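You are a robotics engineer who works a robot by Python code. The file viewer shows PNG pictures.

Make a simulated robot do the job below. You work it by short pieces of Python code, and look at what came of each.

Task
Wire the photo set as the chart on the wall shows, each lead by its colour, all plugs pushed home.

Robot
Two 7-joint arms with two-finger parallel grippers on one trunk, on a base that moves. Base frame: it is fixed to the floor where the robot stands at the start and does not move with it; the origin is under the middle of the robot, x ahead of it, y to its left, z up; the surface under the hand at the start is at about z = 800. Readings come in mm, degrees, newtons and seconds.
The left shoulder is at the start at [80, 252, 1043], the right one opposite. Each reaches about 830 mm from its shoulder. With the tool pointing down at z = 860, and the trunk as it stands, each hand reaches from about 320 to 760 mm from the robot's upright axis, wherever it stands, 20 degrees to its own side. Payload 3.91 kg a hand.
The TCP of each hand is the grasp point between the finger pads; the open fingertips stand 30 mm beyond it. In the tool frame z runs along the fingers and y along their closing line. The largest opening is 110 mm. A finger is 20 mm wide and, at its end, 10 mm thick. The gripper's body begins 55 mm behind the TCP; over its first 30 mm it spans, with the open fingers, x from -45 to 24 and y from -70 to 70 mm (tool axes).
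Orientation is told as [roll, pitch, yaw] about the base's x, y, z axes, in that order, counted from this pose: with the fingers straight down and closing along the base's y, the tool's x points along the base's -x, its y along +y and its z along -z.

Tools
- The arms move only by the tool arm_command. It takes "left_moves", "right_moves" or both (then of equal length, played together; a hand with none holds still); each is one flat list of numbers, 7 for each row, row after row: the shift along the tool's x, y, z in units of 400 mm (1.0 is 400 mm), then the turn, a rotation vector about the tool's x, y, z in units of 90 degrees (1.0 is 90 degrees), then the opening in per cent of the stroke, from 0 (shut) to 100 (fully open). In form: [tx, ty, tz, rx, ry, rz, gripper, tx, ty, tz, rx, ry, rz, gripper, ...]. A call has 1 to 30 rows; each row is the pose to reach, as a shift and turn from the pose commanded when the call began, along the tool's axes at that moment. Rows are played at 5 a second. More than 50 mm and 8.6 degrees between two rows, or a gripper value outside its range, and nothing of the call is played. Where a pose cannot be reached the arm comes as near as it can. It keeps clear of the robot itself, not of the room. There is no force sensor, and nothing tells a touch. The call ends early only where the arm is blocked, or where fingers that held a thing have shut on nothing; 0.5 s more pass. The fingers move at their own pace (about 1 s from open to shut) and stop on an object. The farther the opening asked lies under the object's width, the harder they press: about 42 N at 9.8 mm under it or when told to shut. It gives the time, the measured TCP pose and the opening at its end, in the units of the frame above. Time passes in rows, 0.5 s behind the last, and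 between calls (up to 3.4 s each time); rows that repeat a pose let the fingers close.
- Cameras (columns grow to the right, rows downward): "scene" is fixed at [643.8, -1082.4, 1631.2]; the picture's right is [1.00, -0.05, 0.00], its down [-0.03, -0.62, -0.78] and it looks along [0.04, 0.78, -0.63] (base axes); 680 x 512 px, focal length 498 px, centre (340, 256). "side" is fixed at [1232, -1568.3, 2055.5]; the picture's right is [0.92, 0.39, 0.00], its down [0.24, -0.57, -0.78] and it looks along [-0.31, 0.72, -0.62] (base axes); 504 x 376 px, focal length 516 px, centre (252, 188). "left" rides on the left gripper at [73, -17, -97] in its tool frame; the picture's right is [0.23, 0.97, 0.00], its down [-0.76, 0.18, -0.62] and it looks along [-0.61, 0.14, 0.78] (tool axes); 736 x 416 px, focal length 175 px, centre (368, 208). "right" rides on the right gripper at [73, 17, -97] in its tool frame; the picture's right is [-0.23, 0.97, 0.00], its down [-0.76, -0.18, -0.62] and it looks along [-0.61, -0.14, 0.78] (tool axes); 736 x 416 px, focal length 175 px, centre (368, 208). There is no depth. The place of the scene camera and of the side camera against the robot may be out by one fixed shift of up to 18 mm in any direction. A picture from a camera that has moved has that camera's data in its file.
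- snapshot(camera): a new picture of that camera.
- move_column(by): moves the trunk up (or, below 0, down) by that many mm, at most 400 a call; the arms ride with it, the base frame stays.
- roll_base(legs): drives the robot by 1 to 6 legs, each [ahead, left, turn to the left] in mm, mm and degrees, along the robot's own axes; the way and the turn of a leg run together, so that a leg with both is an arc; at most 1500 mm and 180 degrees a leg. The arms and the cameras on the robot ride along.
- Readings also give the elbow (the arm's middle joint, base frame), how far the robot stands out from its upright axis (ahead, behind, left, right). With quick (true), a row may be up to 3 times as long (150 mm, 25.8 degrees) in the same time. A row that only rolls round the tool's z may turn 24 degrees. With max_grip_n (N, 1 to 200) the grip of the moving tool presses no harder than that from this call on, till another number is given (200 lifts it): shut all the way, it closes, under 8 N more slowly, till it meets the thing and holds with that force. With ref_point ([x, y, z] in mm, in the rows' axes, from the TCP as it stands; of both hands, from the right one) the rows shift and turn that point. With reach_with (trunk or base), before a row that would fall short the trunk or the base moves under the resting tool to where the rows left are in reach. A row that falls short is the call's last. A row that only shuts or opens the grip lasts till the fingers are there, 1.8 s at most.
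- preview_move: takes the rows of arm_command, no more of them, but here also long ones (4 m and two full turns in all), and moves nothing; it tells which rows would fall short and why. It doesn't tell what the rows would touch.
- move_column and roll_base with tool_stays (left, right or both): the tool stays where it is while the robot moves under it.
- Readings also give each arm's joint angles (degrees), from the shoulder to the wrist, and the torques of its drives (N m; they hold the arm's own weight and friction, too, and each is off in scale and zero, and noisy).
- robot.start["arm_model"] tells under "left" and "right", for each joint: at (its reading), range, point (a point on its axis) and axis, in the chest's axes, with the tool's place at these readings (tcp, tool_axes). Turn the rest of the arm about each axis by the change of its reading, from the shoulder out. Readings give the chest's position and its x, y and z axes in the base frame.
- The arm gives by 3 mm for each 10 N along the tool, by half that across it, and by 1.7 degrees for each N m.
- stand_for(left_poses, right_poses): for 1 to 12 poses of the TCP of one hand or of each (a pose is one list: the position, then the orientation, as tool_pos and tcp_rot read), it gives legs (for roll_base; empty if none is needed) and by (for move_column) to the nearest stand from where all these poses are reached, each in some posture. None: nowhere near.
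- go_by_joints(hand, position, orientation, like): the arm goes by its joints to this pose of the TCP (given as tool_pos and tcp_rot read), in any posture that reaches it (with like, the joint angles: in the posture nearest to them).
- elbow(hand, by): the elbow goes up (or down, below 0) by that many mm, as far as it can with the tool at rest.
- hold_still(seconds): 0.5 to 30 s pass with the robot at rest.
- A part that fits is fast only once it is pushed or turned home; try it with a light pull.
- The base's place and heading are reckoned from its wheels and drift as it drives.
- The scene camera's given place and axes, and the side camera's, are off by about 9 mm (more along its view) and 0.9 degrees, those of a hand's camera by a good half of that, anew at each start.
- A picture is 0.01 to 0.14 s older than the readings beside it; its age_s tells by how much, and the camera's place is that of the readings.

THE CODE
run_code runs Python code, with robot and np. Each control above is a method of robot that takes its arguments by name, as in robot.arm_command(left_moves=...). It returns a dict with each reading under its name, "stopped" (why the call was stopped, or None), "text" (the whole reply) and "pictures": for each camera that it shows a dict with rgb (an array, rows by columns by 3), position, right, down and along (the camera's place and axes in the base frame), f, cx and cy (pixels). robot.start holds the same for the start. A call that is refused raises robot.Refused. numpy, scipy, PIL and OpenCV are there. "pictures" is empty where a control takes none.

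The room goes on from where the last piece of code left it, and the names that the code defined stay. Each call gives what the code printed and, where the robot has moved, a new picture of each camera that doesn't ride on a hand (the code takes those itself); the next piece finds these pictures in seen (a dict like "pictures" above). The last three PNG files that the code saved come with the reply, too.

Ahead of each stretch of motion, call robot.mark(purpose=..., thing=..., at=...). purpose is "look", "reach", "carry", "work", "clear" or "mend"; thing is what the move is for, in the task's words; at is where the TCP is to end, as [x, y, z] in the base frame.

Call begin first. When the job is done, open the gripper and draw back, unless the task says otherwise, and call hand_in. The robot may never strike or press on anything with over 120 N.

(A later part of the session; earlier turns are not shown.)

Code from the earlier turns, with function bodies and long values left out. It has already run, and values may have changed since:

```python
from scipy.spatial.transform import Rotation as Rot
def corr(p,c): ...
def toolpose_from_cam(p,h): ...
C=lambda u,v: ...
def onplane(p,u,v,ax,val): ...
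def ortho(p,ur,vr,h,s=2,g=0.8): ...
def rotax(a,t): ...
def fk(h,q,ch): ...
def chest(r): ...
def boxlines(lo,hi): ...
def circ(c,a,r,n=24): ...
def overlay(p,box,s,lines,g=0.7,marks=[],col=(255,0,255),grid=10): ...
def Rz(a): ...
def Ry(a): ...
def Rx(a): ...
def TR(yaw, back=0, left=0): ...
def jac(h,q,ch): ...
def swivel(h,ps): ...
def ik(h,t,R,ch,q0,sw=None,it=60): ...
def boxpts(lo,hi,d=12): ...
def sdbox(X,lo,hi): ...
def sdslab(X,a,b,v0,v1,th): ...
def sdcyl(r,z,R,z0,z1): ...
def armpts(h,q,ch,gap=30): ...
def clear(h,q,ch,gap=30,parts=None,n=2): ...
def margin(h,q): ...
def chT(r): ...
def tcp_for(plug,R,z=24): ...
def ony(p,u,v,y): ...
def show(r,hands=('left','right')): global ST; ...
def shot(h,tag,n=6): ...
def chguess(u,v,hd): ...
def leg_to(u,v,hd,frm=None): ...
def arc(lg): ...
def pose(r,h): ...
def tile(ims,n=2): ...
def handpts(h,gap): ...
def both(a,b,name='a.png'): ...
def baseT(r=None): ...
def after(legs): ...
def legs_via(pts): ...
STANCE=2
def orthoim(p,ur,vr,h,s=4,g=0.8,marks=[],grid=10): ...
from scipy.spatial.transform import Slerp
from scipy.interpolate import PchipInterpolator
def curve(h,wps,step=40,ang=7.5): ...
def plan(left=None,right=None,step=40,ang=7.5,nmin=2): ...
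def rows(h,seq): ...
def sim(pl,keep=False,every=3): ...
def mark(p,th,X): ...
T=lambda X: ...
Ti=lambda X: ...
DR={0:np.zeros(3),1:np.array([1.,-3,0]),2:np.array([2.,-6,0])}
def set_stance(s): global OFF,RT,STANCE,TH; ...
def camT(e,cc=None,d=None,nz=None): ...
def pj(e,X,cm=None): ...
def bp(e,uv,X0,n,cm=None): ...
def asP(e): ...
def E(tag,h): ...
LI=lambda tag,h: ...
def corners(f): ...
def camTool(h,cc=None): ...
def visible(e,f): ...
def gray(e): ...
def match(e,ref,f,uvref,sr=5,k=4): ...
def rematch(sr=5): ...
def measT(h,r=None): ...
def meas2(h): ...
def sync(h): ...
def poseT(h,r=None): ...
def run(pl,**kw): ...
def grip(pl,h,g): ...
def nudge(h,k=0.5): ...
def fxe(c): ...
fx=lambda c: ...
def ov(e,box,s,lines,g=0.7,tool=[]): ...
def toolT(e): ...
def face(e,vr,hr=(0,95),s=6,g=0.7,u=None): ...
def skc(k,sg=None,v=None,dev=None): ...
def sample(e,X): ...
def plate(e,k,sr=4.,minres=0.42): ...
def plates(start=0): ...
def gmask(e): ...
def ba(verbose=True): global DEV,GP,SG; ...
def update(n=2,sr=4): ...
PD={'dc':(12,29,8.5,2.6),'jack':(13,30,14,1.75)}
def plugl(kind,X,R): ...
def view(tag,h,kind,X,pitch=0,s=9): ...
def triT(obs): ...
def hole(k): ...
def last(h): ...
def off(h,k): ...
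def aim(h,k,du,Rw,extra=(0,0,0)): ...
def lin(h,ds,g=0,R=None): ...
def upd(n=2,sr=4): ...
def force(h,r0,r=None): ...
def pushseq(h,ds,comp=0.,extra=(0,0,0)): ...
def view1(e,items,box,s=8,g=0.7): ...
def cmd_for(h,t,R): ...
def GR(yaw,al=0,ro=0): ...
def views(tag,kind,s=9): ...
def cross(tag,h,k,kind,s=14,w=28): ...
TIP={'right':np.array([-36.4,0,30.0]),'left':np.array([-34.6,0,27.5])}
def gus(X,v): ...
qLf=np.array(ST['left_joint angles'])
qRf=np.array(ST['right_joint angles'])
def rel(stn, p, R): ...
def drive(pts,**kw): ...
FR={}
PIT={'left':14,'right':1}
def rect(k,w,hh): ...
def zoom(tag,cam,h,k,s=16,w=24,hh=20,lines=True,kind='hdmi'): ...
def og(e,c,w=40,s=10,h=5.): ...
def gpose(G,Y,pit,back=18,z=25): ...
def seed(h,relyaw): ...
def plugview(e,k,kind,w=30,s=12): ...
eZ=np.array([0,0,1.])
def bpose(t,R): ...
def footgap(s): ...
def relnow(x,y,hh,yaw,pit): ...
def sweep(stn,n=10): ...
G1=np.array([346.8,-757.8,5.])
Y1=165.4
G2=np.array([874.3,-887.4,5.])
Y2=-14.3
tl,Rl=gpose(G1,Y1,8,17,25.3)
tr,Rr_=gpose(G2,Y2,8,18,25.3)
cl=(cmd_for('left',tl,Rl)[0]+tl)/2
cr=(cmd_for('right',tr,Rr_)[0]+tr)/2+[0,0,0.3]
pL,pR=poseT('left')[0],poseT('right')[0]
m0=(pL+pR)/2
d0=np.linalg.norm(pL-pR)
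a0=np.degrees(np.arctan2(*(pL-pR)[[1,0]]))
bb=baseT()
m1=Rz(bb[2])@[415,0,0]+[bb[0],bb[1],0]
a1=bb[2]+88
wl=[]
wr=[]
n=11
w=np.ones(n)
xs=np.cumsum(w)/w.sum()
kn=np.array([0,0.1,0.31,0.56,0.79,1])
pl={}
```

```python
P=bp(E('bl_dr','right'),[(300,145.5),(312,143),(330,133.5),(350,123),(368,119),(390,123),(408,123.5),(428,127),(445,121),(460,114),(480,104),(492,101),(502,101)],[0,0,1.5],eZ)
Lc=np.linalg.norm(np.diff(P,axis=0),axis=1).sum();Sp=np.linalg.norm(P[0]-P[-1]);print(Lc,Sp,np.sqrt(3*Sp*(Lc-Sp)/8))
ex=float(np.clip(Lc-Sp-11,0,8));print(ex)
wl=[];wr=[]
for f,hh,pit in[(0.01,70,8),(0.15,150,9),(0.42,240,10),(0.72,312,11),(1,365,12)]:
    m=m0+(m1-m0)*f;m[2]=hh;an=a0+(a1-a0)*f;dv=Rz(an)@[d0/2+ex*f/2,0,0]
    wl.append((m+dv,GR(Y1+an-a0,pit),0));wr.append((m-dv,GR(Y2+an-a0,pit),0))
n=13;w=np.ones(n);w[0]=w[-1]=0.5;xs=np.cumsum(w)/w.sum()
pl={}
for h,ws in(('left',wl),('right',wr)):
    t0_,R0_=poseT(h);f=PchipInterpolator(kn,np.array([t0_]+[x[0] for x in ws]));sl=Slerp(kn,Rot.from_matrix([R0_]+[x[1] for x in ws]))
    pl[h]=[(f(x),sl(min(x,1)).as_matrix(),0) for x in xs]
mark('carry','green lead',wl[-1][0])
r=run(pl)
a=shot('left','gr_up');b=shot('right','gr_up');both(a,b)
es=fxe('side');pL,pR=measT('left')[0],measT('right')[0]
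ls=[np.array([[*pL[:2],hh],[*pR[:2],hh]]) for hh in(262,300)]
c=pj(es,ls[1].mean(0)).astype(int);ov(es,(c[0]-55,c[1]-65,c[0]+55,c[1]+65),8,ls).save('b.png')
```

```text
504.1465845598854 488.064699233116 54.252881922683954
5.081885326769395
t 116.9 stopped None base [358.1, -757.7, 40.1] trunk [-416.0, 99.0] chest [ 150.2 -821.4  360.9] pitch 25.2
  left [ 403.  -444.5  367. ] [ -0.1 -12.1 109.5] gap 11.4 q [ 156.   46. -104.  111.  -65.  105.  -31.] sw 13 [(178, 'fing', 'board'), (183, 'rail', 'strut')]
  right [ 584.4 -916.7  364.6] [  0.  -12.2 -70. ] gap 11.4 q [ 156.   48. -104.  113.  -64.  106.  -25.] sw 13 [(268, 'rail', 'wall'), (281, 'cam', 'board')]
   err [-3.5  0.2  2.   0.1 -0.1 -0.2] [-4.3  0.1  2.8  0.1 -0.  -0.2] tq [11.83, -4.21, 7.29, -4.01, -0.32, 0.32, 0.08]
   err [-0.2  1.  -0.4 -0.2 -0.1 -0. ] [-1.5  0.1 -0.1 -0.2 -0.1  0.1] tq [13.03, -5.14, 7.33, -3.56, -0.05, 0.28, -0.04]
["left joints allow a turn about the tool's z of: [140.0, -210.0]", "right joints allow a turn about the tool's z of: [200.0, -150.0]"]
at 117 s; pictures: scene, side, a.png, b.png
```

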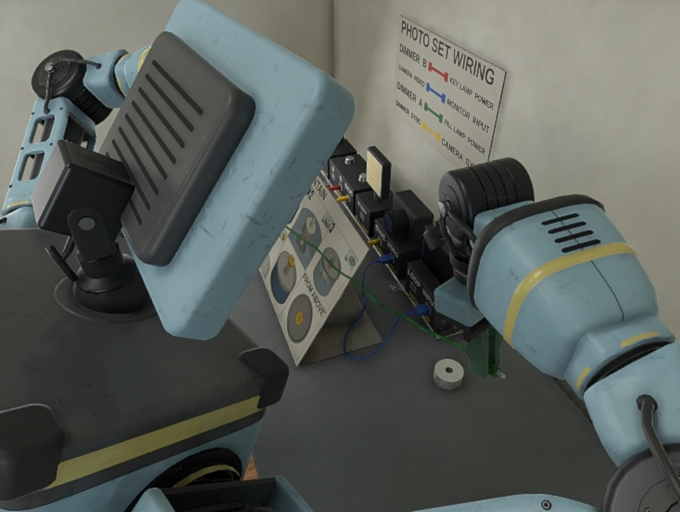

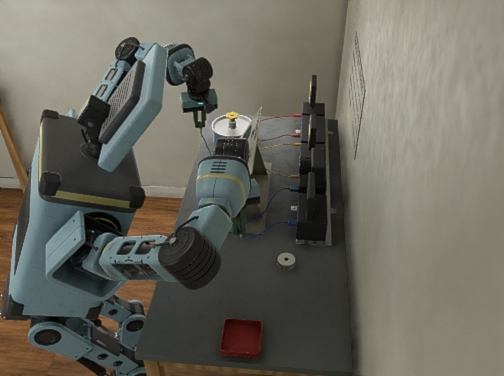

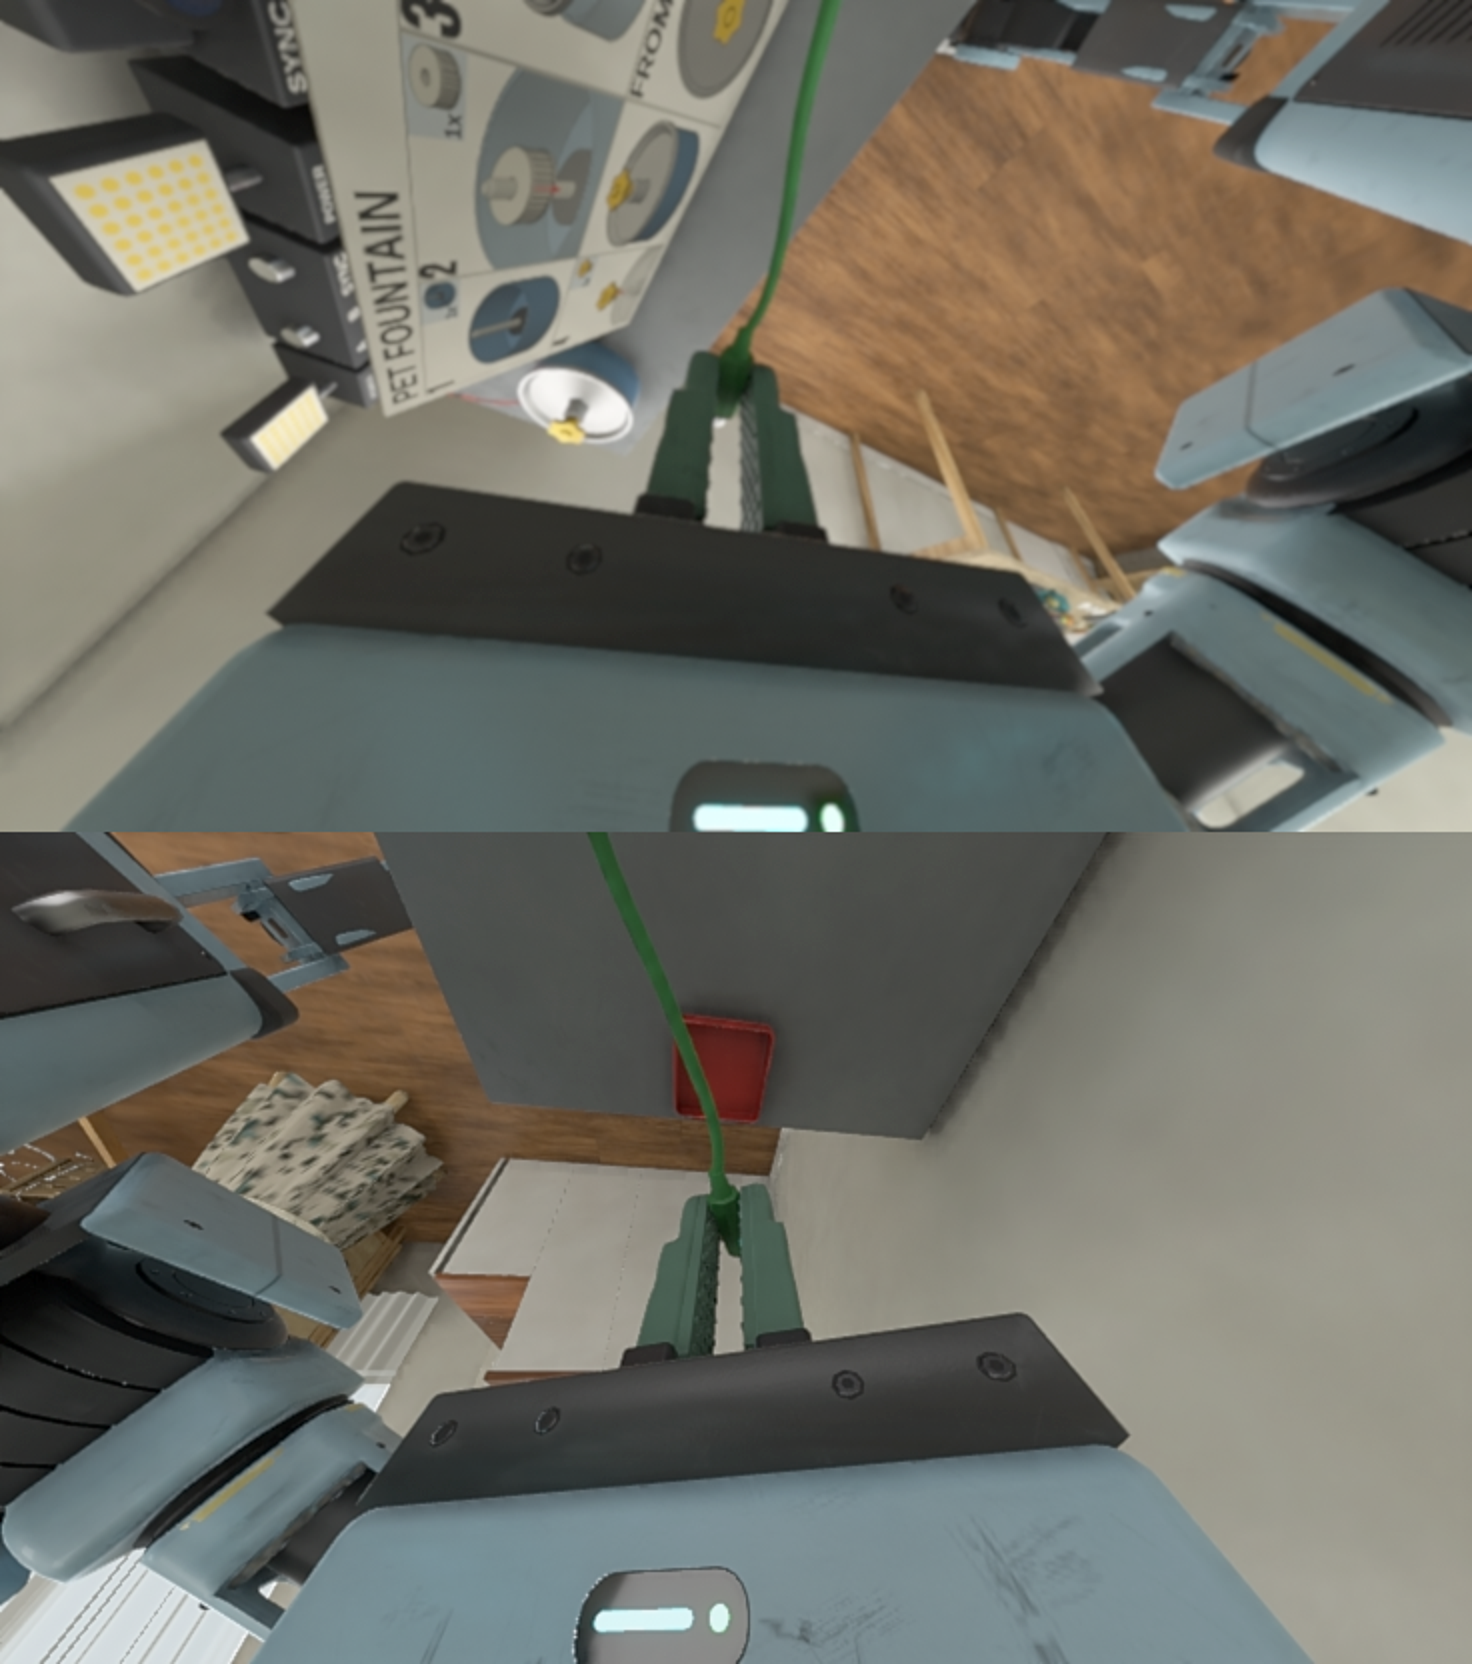

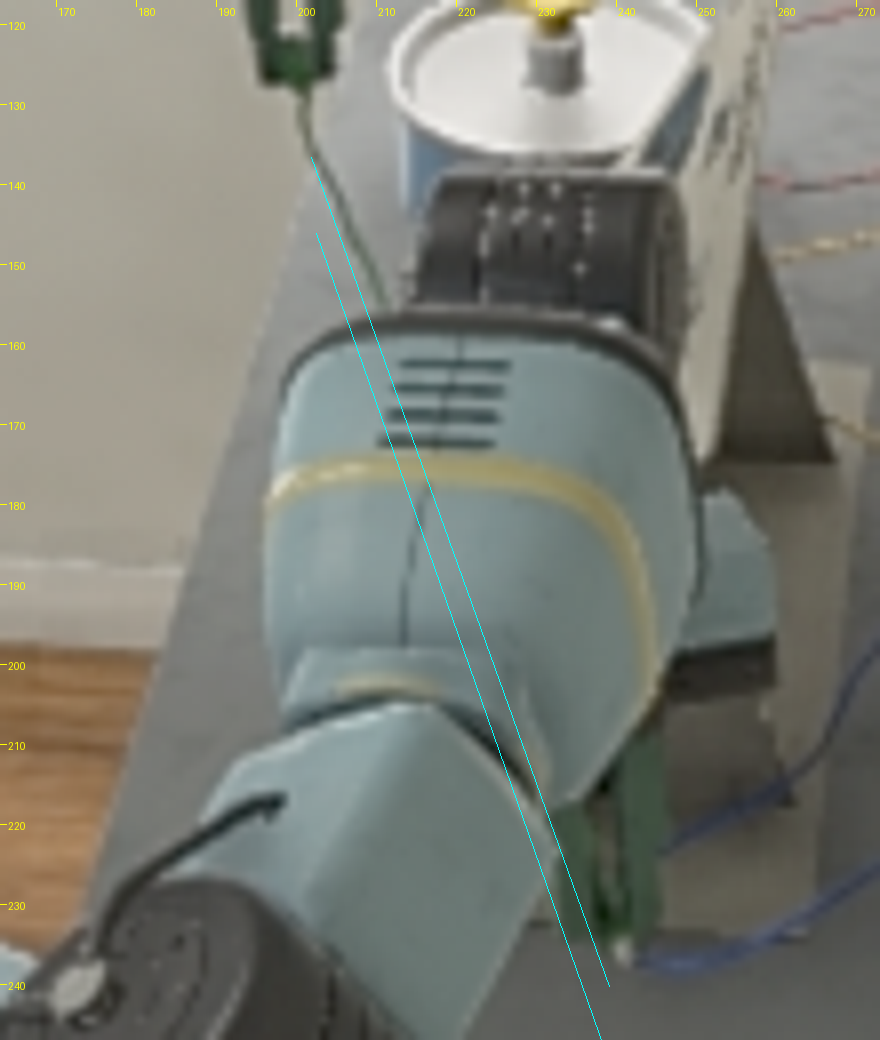

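```python
es=fxe('scene');nn=np.cross(pL-pR,eZ);nn/=np.linalg.norm(nn)
P=bp(es,[(290,230),(325,258),(360,288),(420,325),(465,345)],pL,nn);print(P)
stn=(252,-176,10);sweep(stn)
if P[:,2].min()>280:
    bb=baseT();X=Rz(stn[2]-bb[2])@(poseT('left')[0]-[bb[0],bb[1],0])+[stn[0],stn[1],0]
    mark('carry','green lead',X)
    r=drive([stn])
    a=shot('left','gr_dr');b=shot('right','gr_dr');both(a,b)
```

```text
[[ 448.4 -562.6  329.3]
 [ 480.6 -646.6  324.2]
 [ 509.3 -721.2  315.8]
 [ 550.7 -829.   328.8]
 [ 575.7 -894.1  349.2]]
[ 120. -773.] 21 133 (array([ 420., -383.,  368.]), [(154, 'fing', 'board')]) (array([ 592., -860.,  365.]), [(240, 'cam', 'board')])
[ 129. -706.] 20 191 (array([ 437., -322.,  368.]), [(139, 'fing', 'board')]) (array([ 598., -803.,  365.]), [(207, 'cam', 'board')])
[ 139. -638.] 19 249 (array([ 456., -262.,  368.]), [(123, 'fing', 'board')]) (array([ 606., -746.,  365.]), [(170, 'cam', 'strut')])
[ 151. -571.] 18 308 (array([ 476., -202.,  368.]), [(108, 'fing', 'board')]) (array([ 616., -689.,  365.]), [(130, 'cam', 'strut')])
[ 164. -505.] 16 368 (array([ 497., -142.,  368.]), [(95, 'fing', 'board')]) (array([ 626., -632.,  365.]), [(91, 'fing', 'board')])
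[ 179. -438.] 15 428 (array([520., -83., 368.]), [(114, 'fing', 'board')]) (array([ 638., -576.,  365.]), [(75, 'fing', 'board')])
[ 195. -372.] 14 488 (array([544., -25., 368.]), [(149, 'cam', 'strut')]) (array([ 651., -520.,  365.]), [(80, 'fing', 'board')])
[ 212. -306.] 13 549 (array([569.,  33., 368.]), [(193, 'cam', 'strut')]) (array([ 665., -464.,  365.]), [(87, 'fing', 'board')])
[ 231. -241.] 11 610 (array([595.,  91., 368.]), [(182, 'fing', 'lampK')]) (array([ 681., -409.,  365.]), [(97, 'fing', 'board')])
[ 252. -176.] 10 671 (array([623., 148., 368.]), [(129, 'fore', 'lwall')]) (array([ 697., -354.,  365.]), [(109, 'fing', 'board')])
t 123.1 stopped None base [267.9, -77.4, 27.5] trunk [-416.0, 99.0] chest [ 271.9 -158.6  361.5] pitch 25.2
  left [601.1 156.1 367.3] [  0.  -12.   97.4] gap 11.4 q [ 156.   46. -104.  111.  -65.  105.  -31.] sw 13 [(121, 'fore', 'lwall'), (142, 'upper', 'lwall')]
  right [ 677.2 -345.   363.6] [ -0.1 -12.2 -82.2] gap 11.4 q [ 156.   48. -104.  113.  -64.  106.  -25.] sw 13 [(104, 'fing', 'board'), (117, 'fore', 'strut')]
[ 230.8 -164.9   10. ]
at 123 s; pictures: scene, side, a.png
```

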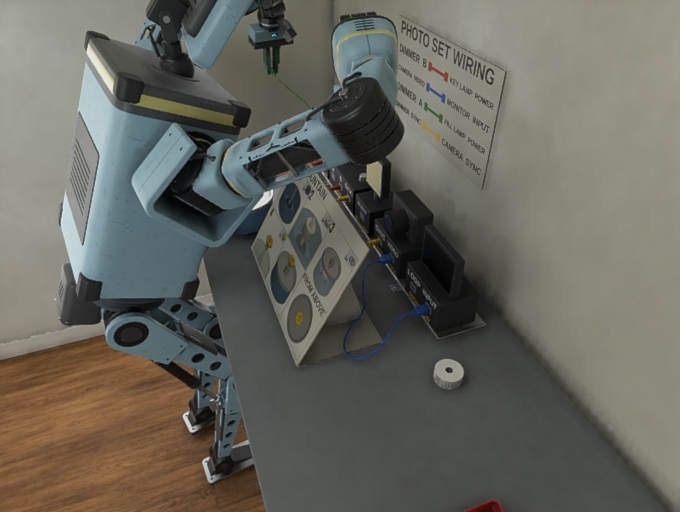

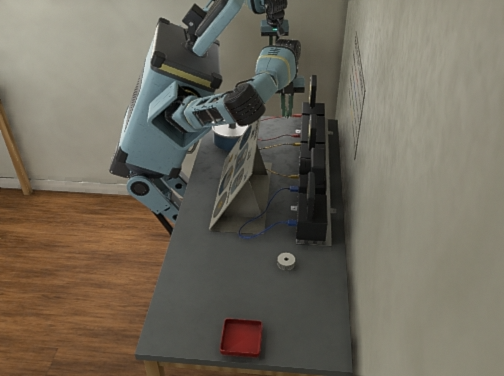

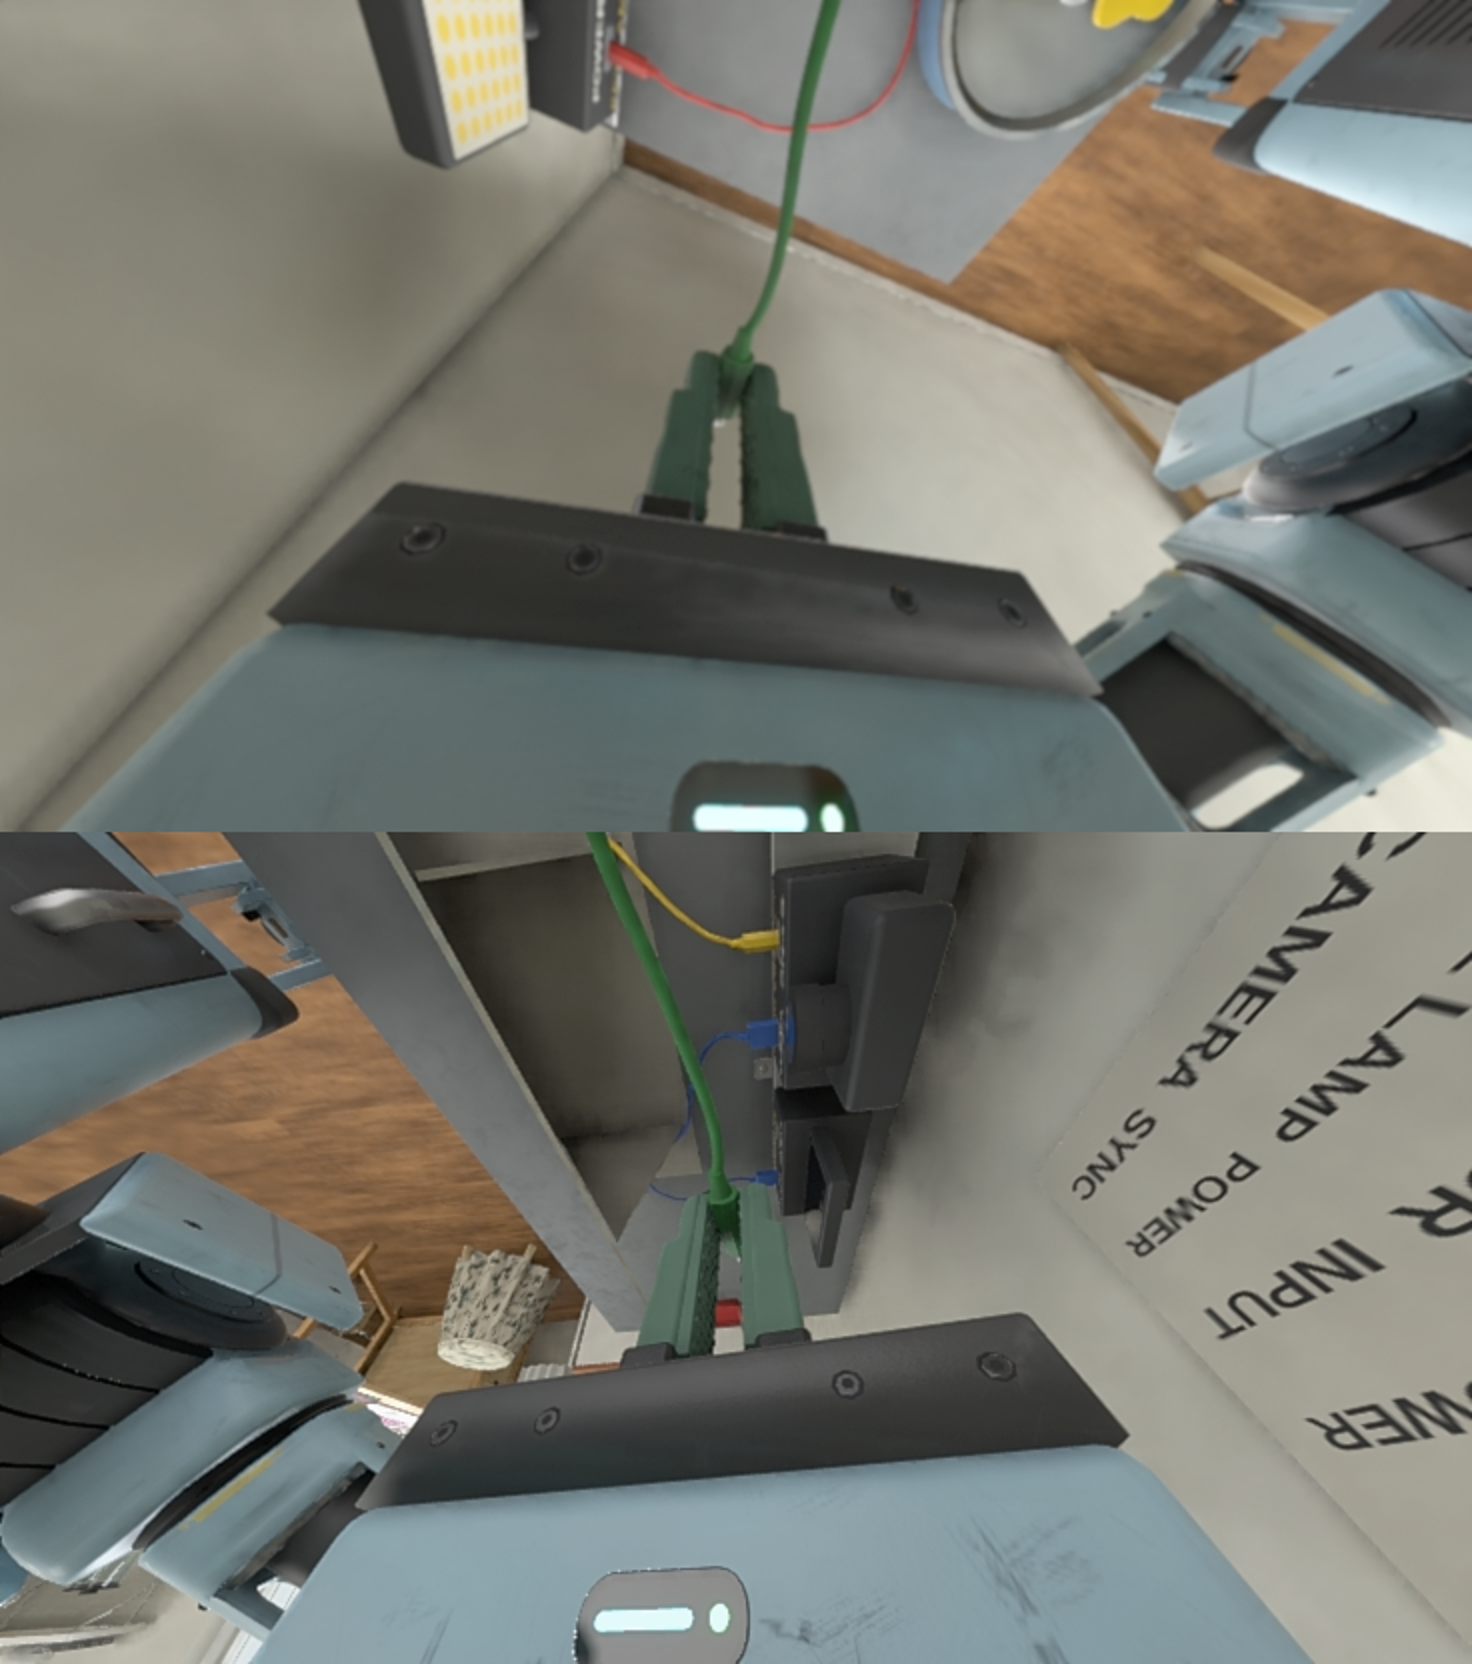

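```python
tile([og(E('gr_dr','left'),(720,142),h=47.7),og(E('gr_dr','right'),(720,-307),h=47.7),og(E('gr_dr','right'),(720,-379),h=47.7),og(E('gr_dr','right'),(720,-565),h=47.7)],2).save('b.png')
print(DR,[hole(k) for k in('KEY','CS','VID','INP')])
```

```text
{0: array([0., 0., 0.]), 1: array([ 2.1, -1.3,  0. ]), 2: array([ 3. , -2.5, -0.1]), 3: array([-2. , -6.9, -0.1]), 4: array([-1.9, -7.2, -0.2]), 5: array([ -1.9, -13.2,  -0.2]), 6: array([ -1.9, -13.2,  -0.2])} [array([736.7, 141.7,  47.7]), array([ 737.1, -307. ,   47.7]), array([ 737.1, -379.4,   47.7]), array([ 737.3, -565.4,   47.7])]
at 123 s; pictures: b.png
```

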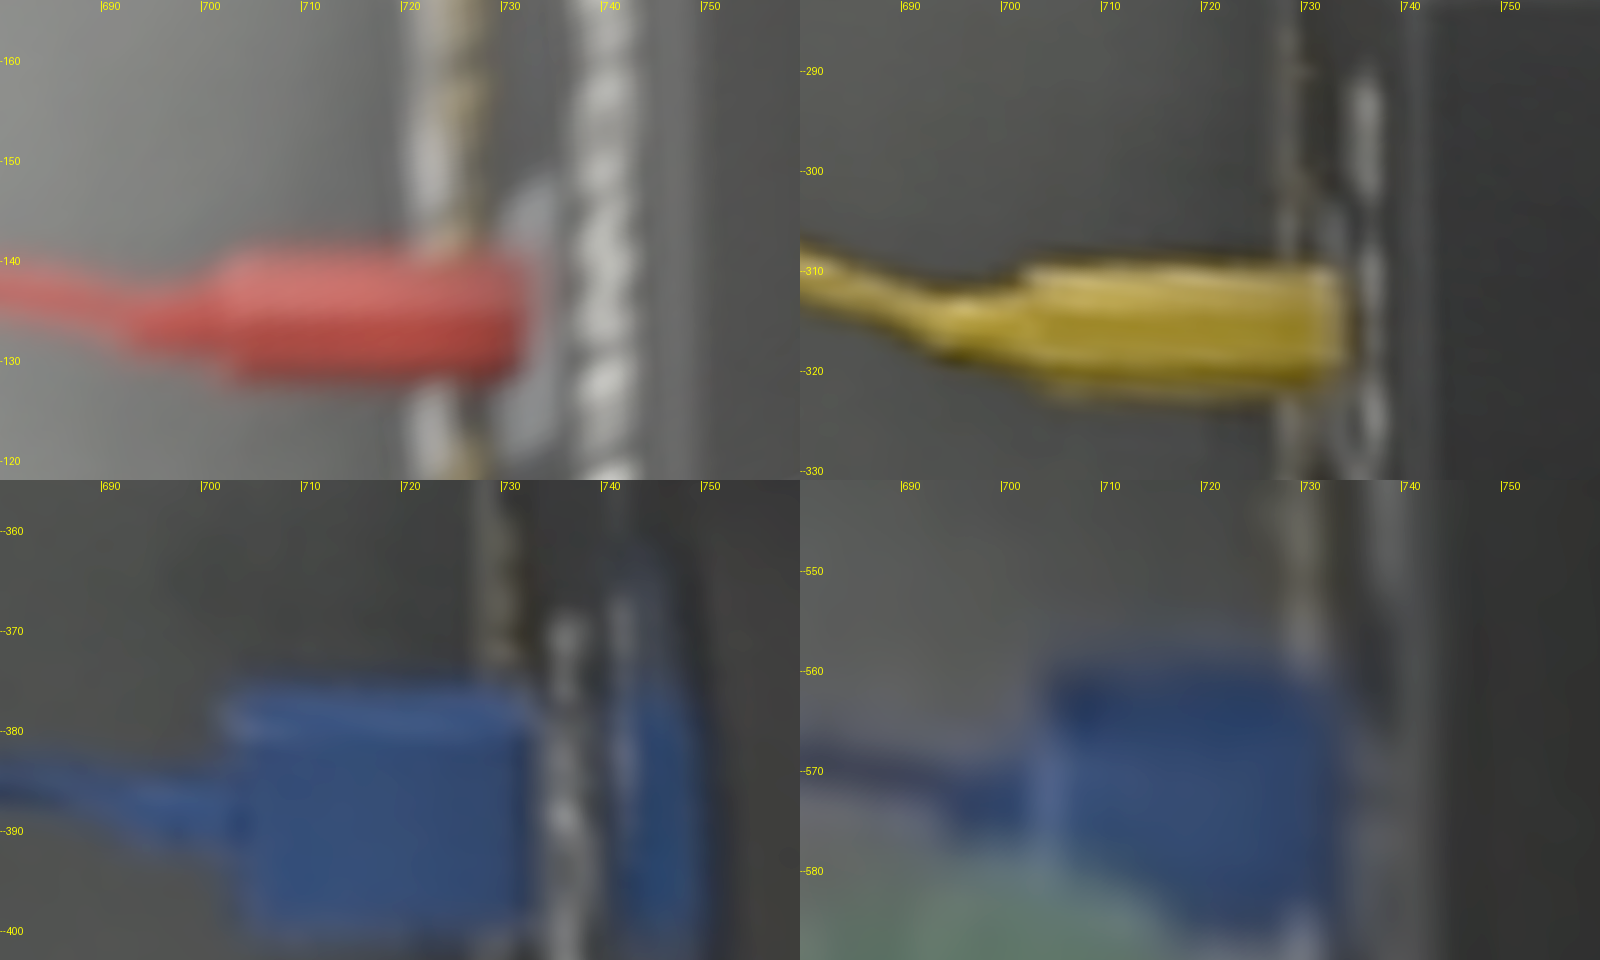

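```python
DR[STANCE]=DR[STANCE]+[4.2,8,0];set_stance(STANCE)
RL=TR(0,8);RR=TR(0,8)
TIP['left']=TIP['left']+[0.4,0,0];TIP['right']=TIP['right']+[0.4,-0.3,0]
tL=hole('A')+[-7,0,0]-RL@TIP['left'];tR=hole('FILL')+[-7,0,0]-RR@TIP['right']
wl=[((640,128,265),GR(76,10),0),((668,78,155),GR(44,8),0),((690,48,92),GR(15,8),0),(tL,RL,0)]
wr=[((684,-285,265),GR(-76,9),0),((692,-222,155),GR(-52,6),0),((697,-193,92),GR(-20,6),0),(tR,RR,0)]
pl=plan(left=wl,right=wr);print(baseT());sim(pl,True,1)
```

```text
[ 235.  -156.9   10. ]
left 0 [611.7 158.2 348.8] [ 153.   45. -104.  112.  -67.  103.  -33.] m 12 sw 13 [(114, 'fore', 'lwall'), (134, 'upper', 'lwall')]
left 1 [624.1 146.4 314.1] [ 148.   44. -104.  113.  -72.   99.  -38.] m 16 sw 13 [(117, 'fore', 'lwall'), (134, 'upper', 'lwall')]
left 2 [634.8 134.7 282.2] [ 144.   43. -104.  114.  -76.   95.  -42.] m 19 sw 13 [(117, 'fing', 'lampK'), (121, 'fore', 'lwall')]
left 3 [643.2 123.3 253.6] [ 140.   42. -104.  115.  -79.   92.  -47.] m 23 sw 13 [(103, 'fing', 'lampK'), (109, 'rail', 'lampK')]
left 4 [650.1 111.7 226.8] [ 136.   41. -105.  115.  -83.   89.  -52.] m 26 sw 13 [(84, 'rail', 'lampK'), (92, 'fing', 'lampK')]
left 5 [656.  100.2 201.8] [ 133.   39. -105.  115.  -86.   86.  -57.] m 28 sw 13 [(64, 'rail', 'lampK'), (86, 'fing', 'lampK')]
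left 6 [661.5  89.4 178.9] [ 130.   38. -106.  114.  -89.   83.  -62.] m 29 sw 13 [(56, 'rail', 'lampK'), (73, 'box', 'lampK')]
left 7 [666.9  79.7 158.5] [ 128.   36. -106.  113.  -92.   81.  -68.] m 30 sw 13 [(61, 'rail', 'lampK'), (63, 'box', 'lampK')]
left 8 [672.5  70.9 140.4] [ 126.   35. -107.  112.  -94.   79.  -74.] m 31 sw 13 [(49, 'fing', 'dev'), (56, 'box', 'lampK')]
left 9 [677.8  62.5 123.6] [ 124.   33. -107.  111.  -96.   77.  -81.] m 32 sw 13 [(39, 'fing', 'dev'), (54, 'box', 'lampK')]
left 10 [682.9  55.1 108.6] [ 122.   32. -108.  110.  -98.   75.  -87.] m 34 sw 13 [(34, 'fing', 'dev'), (53, 'box', 'lampK')]
left 11 [688.1  49.4  95.8] [ 120.   31. -108.  108.  -99.   73.  -94.] m 35 sw 13 [(30, 'fing', 'dev'), (50, 'box', 'lampK')]
left 12 [693.5  45.7  85.5] [ 119.   30. -109.  107. -100.   71. -101.] m 37 sw 13 [(26, 'fing', 'dev'), (45, 'box', 'lampK')]
left 13 [699.   43.1  77.3] [ 118.   30. -109.  105. -100.   70. -109.] m 38 sw 13 [(23, 'fing', 'dev'), (43, 'box', 'lampK')]
left 14 [701.8  42.3  73.9] [ 118.   30. -109.  104. -100.   69. -113.] m 38 sw 13 [(21, 'fing', 'dev'), (43, 'box', 'lampK')]
right 0 [ 681.6 -328.9  347.5] [ 154.   47. -104.  115.  -65.  104.  -24.] m 11 sw 13 [(95, 'fing', 'board'), (106, 'upper', 'strut')]
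right 1 [ 682.3 -311.7  314.6] [ 149.   46. -103.  117.  -68.  100.  -23.] m 14 sw 13 [(81, 'fing', 'board'), (99, 'upper', 'strut')]
right 2 [ 683.4 -294.3  282. ] [ 144.   45. -103.  118.  -72.   96.  -22.] m 18 sw 13 [(74, 'fing', 'board'), (78, 'rail', 'board')]
right 3 [ 684.8 -276.1  249.1] [ 139.   42. -103.  119.  -76.   93.  -23.] m 22 sw 13 [(51, 'rail', 'board'), (70, 'fing', 'lampF')]
right 4 [ 687.2 -255.4  213.7] [ 134.   40. -103.  119.  -81.   89.  -27.] m 25 sw 13 [(34, 'rail', 'board'), (52, 'rail', 'lampF')]
right 5 [ 689.9 -235.9  180.5] [ 130.   37. -104.  117.  -85.   86.  -32.] m 26 sw 13 [(23, 'rail', 'lampF'), (35, 'rail', 'board')]
right 6 [ 692.  -222.   155.1] [ 127.   35. -105.  116.  -89.   83.  -37.] m 27 sw 13 [(17, 'rail', 'lampF'), (38, 'box', 'lampF')]
right 7 [ 693.4 -213.1  137. ] [ 125.   33. -106.  115.  -92.   81.  -43.] m 28 sw 13 [(19, 'rail', 'lampF'), (29, 'fing', 'dev')]
right 8 [ 694.6 -205.6  121.5] [ 123.   32. -106.  114.  -94.   80.  -49.] m 29 sw 13 [(21, 'rail', 'lampF'), (22, 'fing', 'dev')]
right 9 [ 695.6 -199.5  108.4] [ 121.   31. -107.  114.  -96.   79.  -56.] m 30 sw 13 [(22, 'fing', 'dev'), (25, 'rail', 'lampF')]
right 10 [ 696.5 -195.    97.6] [ 120.   31. -108.  113.  -97.   77.  -62.] m 30 sw 13 [(21, 'fing', 'dev'), (25, 'cam', 'board')]
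right 11 [ 697.3 -191.9   88.7] [ 119.   30. -108.  113.  -99.   76.  -68.] m 31 sw 13 [(22, 'fing', 'dev'), (26, 'cam', 'board')]
right 12 [ 698.  -189.5   81.2] [ 118.   30. -109.  113. -101.   75.  -74.] m 31 sw 13 [(23, 'fing', 'dev'), (23, 'fore', 'board')]
right 13 [ 698.5 -188.    75.3] [ 118.   30. -109.  113. -103.   74.  -81.] m 31 sw 13 [(19, 'fore', 'board'), (23, 'fing', 'dev')]
right 14 [ 698.7 -187.7   73.2] [ 117.   30. -109.  113. -104.   73.  -84.] m 30 sw 13 [(17, 'fore', 'board'), (24, 'fing', 'dev')]
every row is in reach
at 123 s; pictures: scene, side
```

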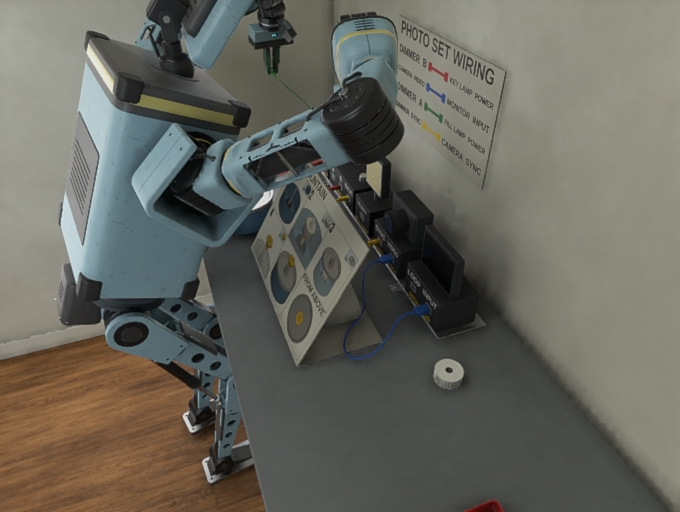

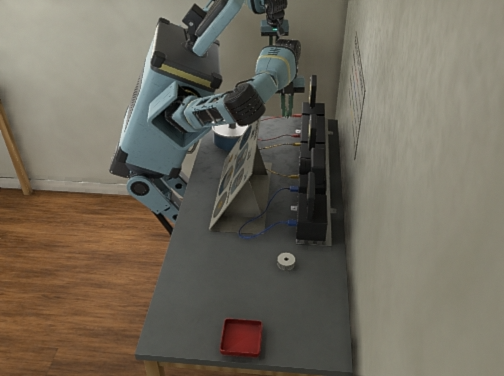

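```python
wr=[((681,-285,265),GR(-76,9),0),((685,-222,155),GR(-52,6),0),((694,-193,92),GR(-20,6),0),(tR,RR,0)]
pl=plan(left=wl,right=wr)
mark('carry','green lead',tL)
r=run(pl)
a=shot('left','gr_pre');b=shot('right','gr_pre');both(a,b);upd(2,7)
print(off('left','A'),off('right','FILL'),DR[STANCE])
tile([zoom('gr_pre',c,h,k,kind='dc',w=30,hh=25,s=13) for h,k in(('right','FILL'),('left','A')) for c in(h,'left' if h=='right' else 'right')],2).save('b.png')
tile([cross('gr_pre','left','A','dc'),cross('gr_pre','right','FILL','dc')],2).save('c.png')
```

```text
t 126.5 stopped None base [267.9, -77.3, 27.5] trunk [-416.0, 99.0] chest [ 276.9 -151.   362. ] pitch 25.1
  left [702.   40.6  73.9] [ 0.1 -8.1  0.1] gap 11.4 q [ 120.   29. -113.  104.  -98.   66. -112.] sw 17 [(20, 'fing', 'dev'), (43, 'box', 'lampK')]
  right [ 700.8 -187.6   74.2] [ 0.1 -8.1 -0.1] gap 11.4 q [ 123.   28. -115.  113. -101.   68.  -82.] sw 19 [(22, 'fing', 'dev'), (22, 'fore', 'board')]
   err [ 0.2 -1.8 -0.   0.1 -0.1  0.1] [-0.  -2.1  0.1  0.  -0.2 -0. ] tq [15.14, -0.4, 8.46, -1.2, -0.33, 0.06, -0.01]
   err [ 2.1  0.1  1.   0.1 -0.1 -0.1] [ 0.8  0.5  1.7  0.1 -0.2  0. ] tq [17.46, -1.13, 8.03, 0.01, -0.01, 0.01, -0.13]
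["left joints allow a turn about the tool's z of: [60.0, -290.0]", "right joints allow a turn about the tool's z of: [260.0, -90.0]"]
left tool [701.   42.2  73.9] [ 0.  -8.2 -0. ] cmd [700.7  43.9  73.9] n 9 med 0.1 []
right tool [ 698.5 -186.3   73.8] [ 0.  -8.1 -0.1] cmd [ 697.3 -186.2   73.2] n 18 med 0.11 ['A']
[-7.7 -0.1 -0. ] [-7.2  1.3  0.7] [ 1.1 -3.6 -0.3]
at 126 s; pictures: scene, side, a.png, b.png, c.png
```

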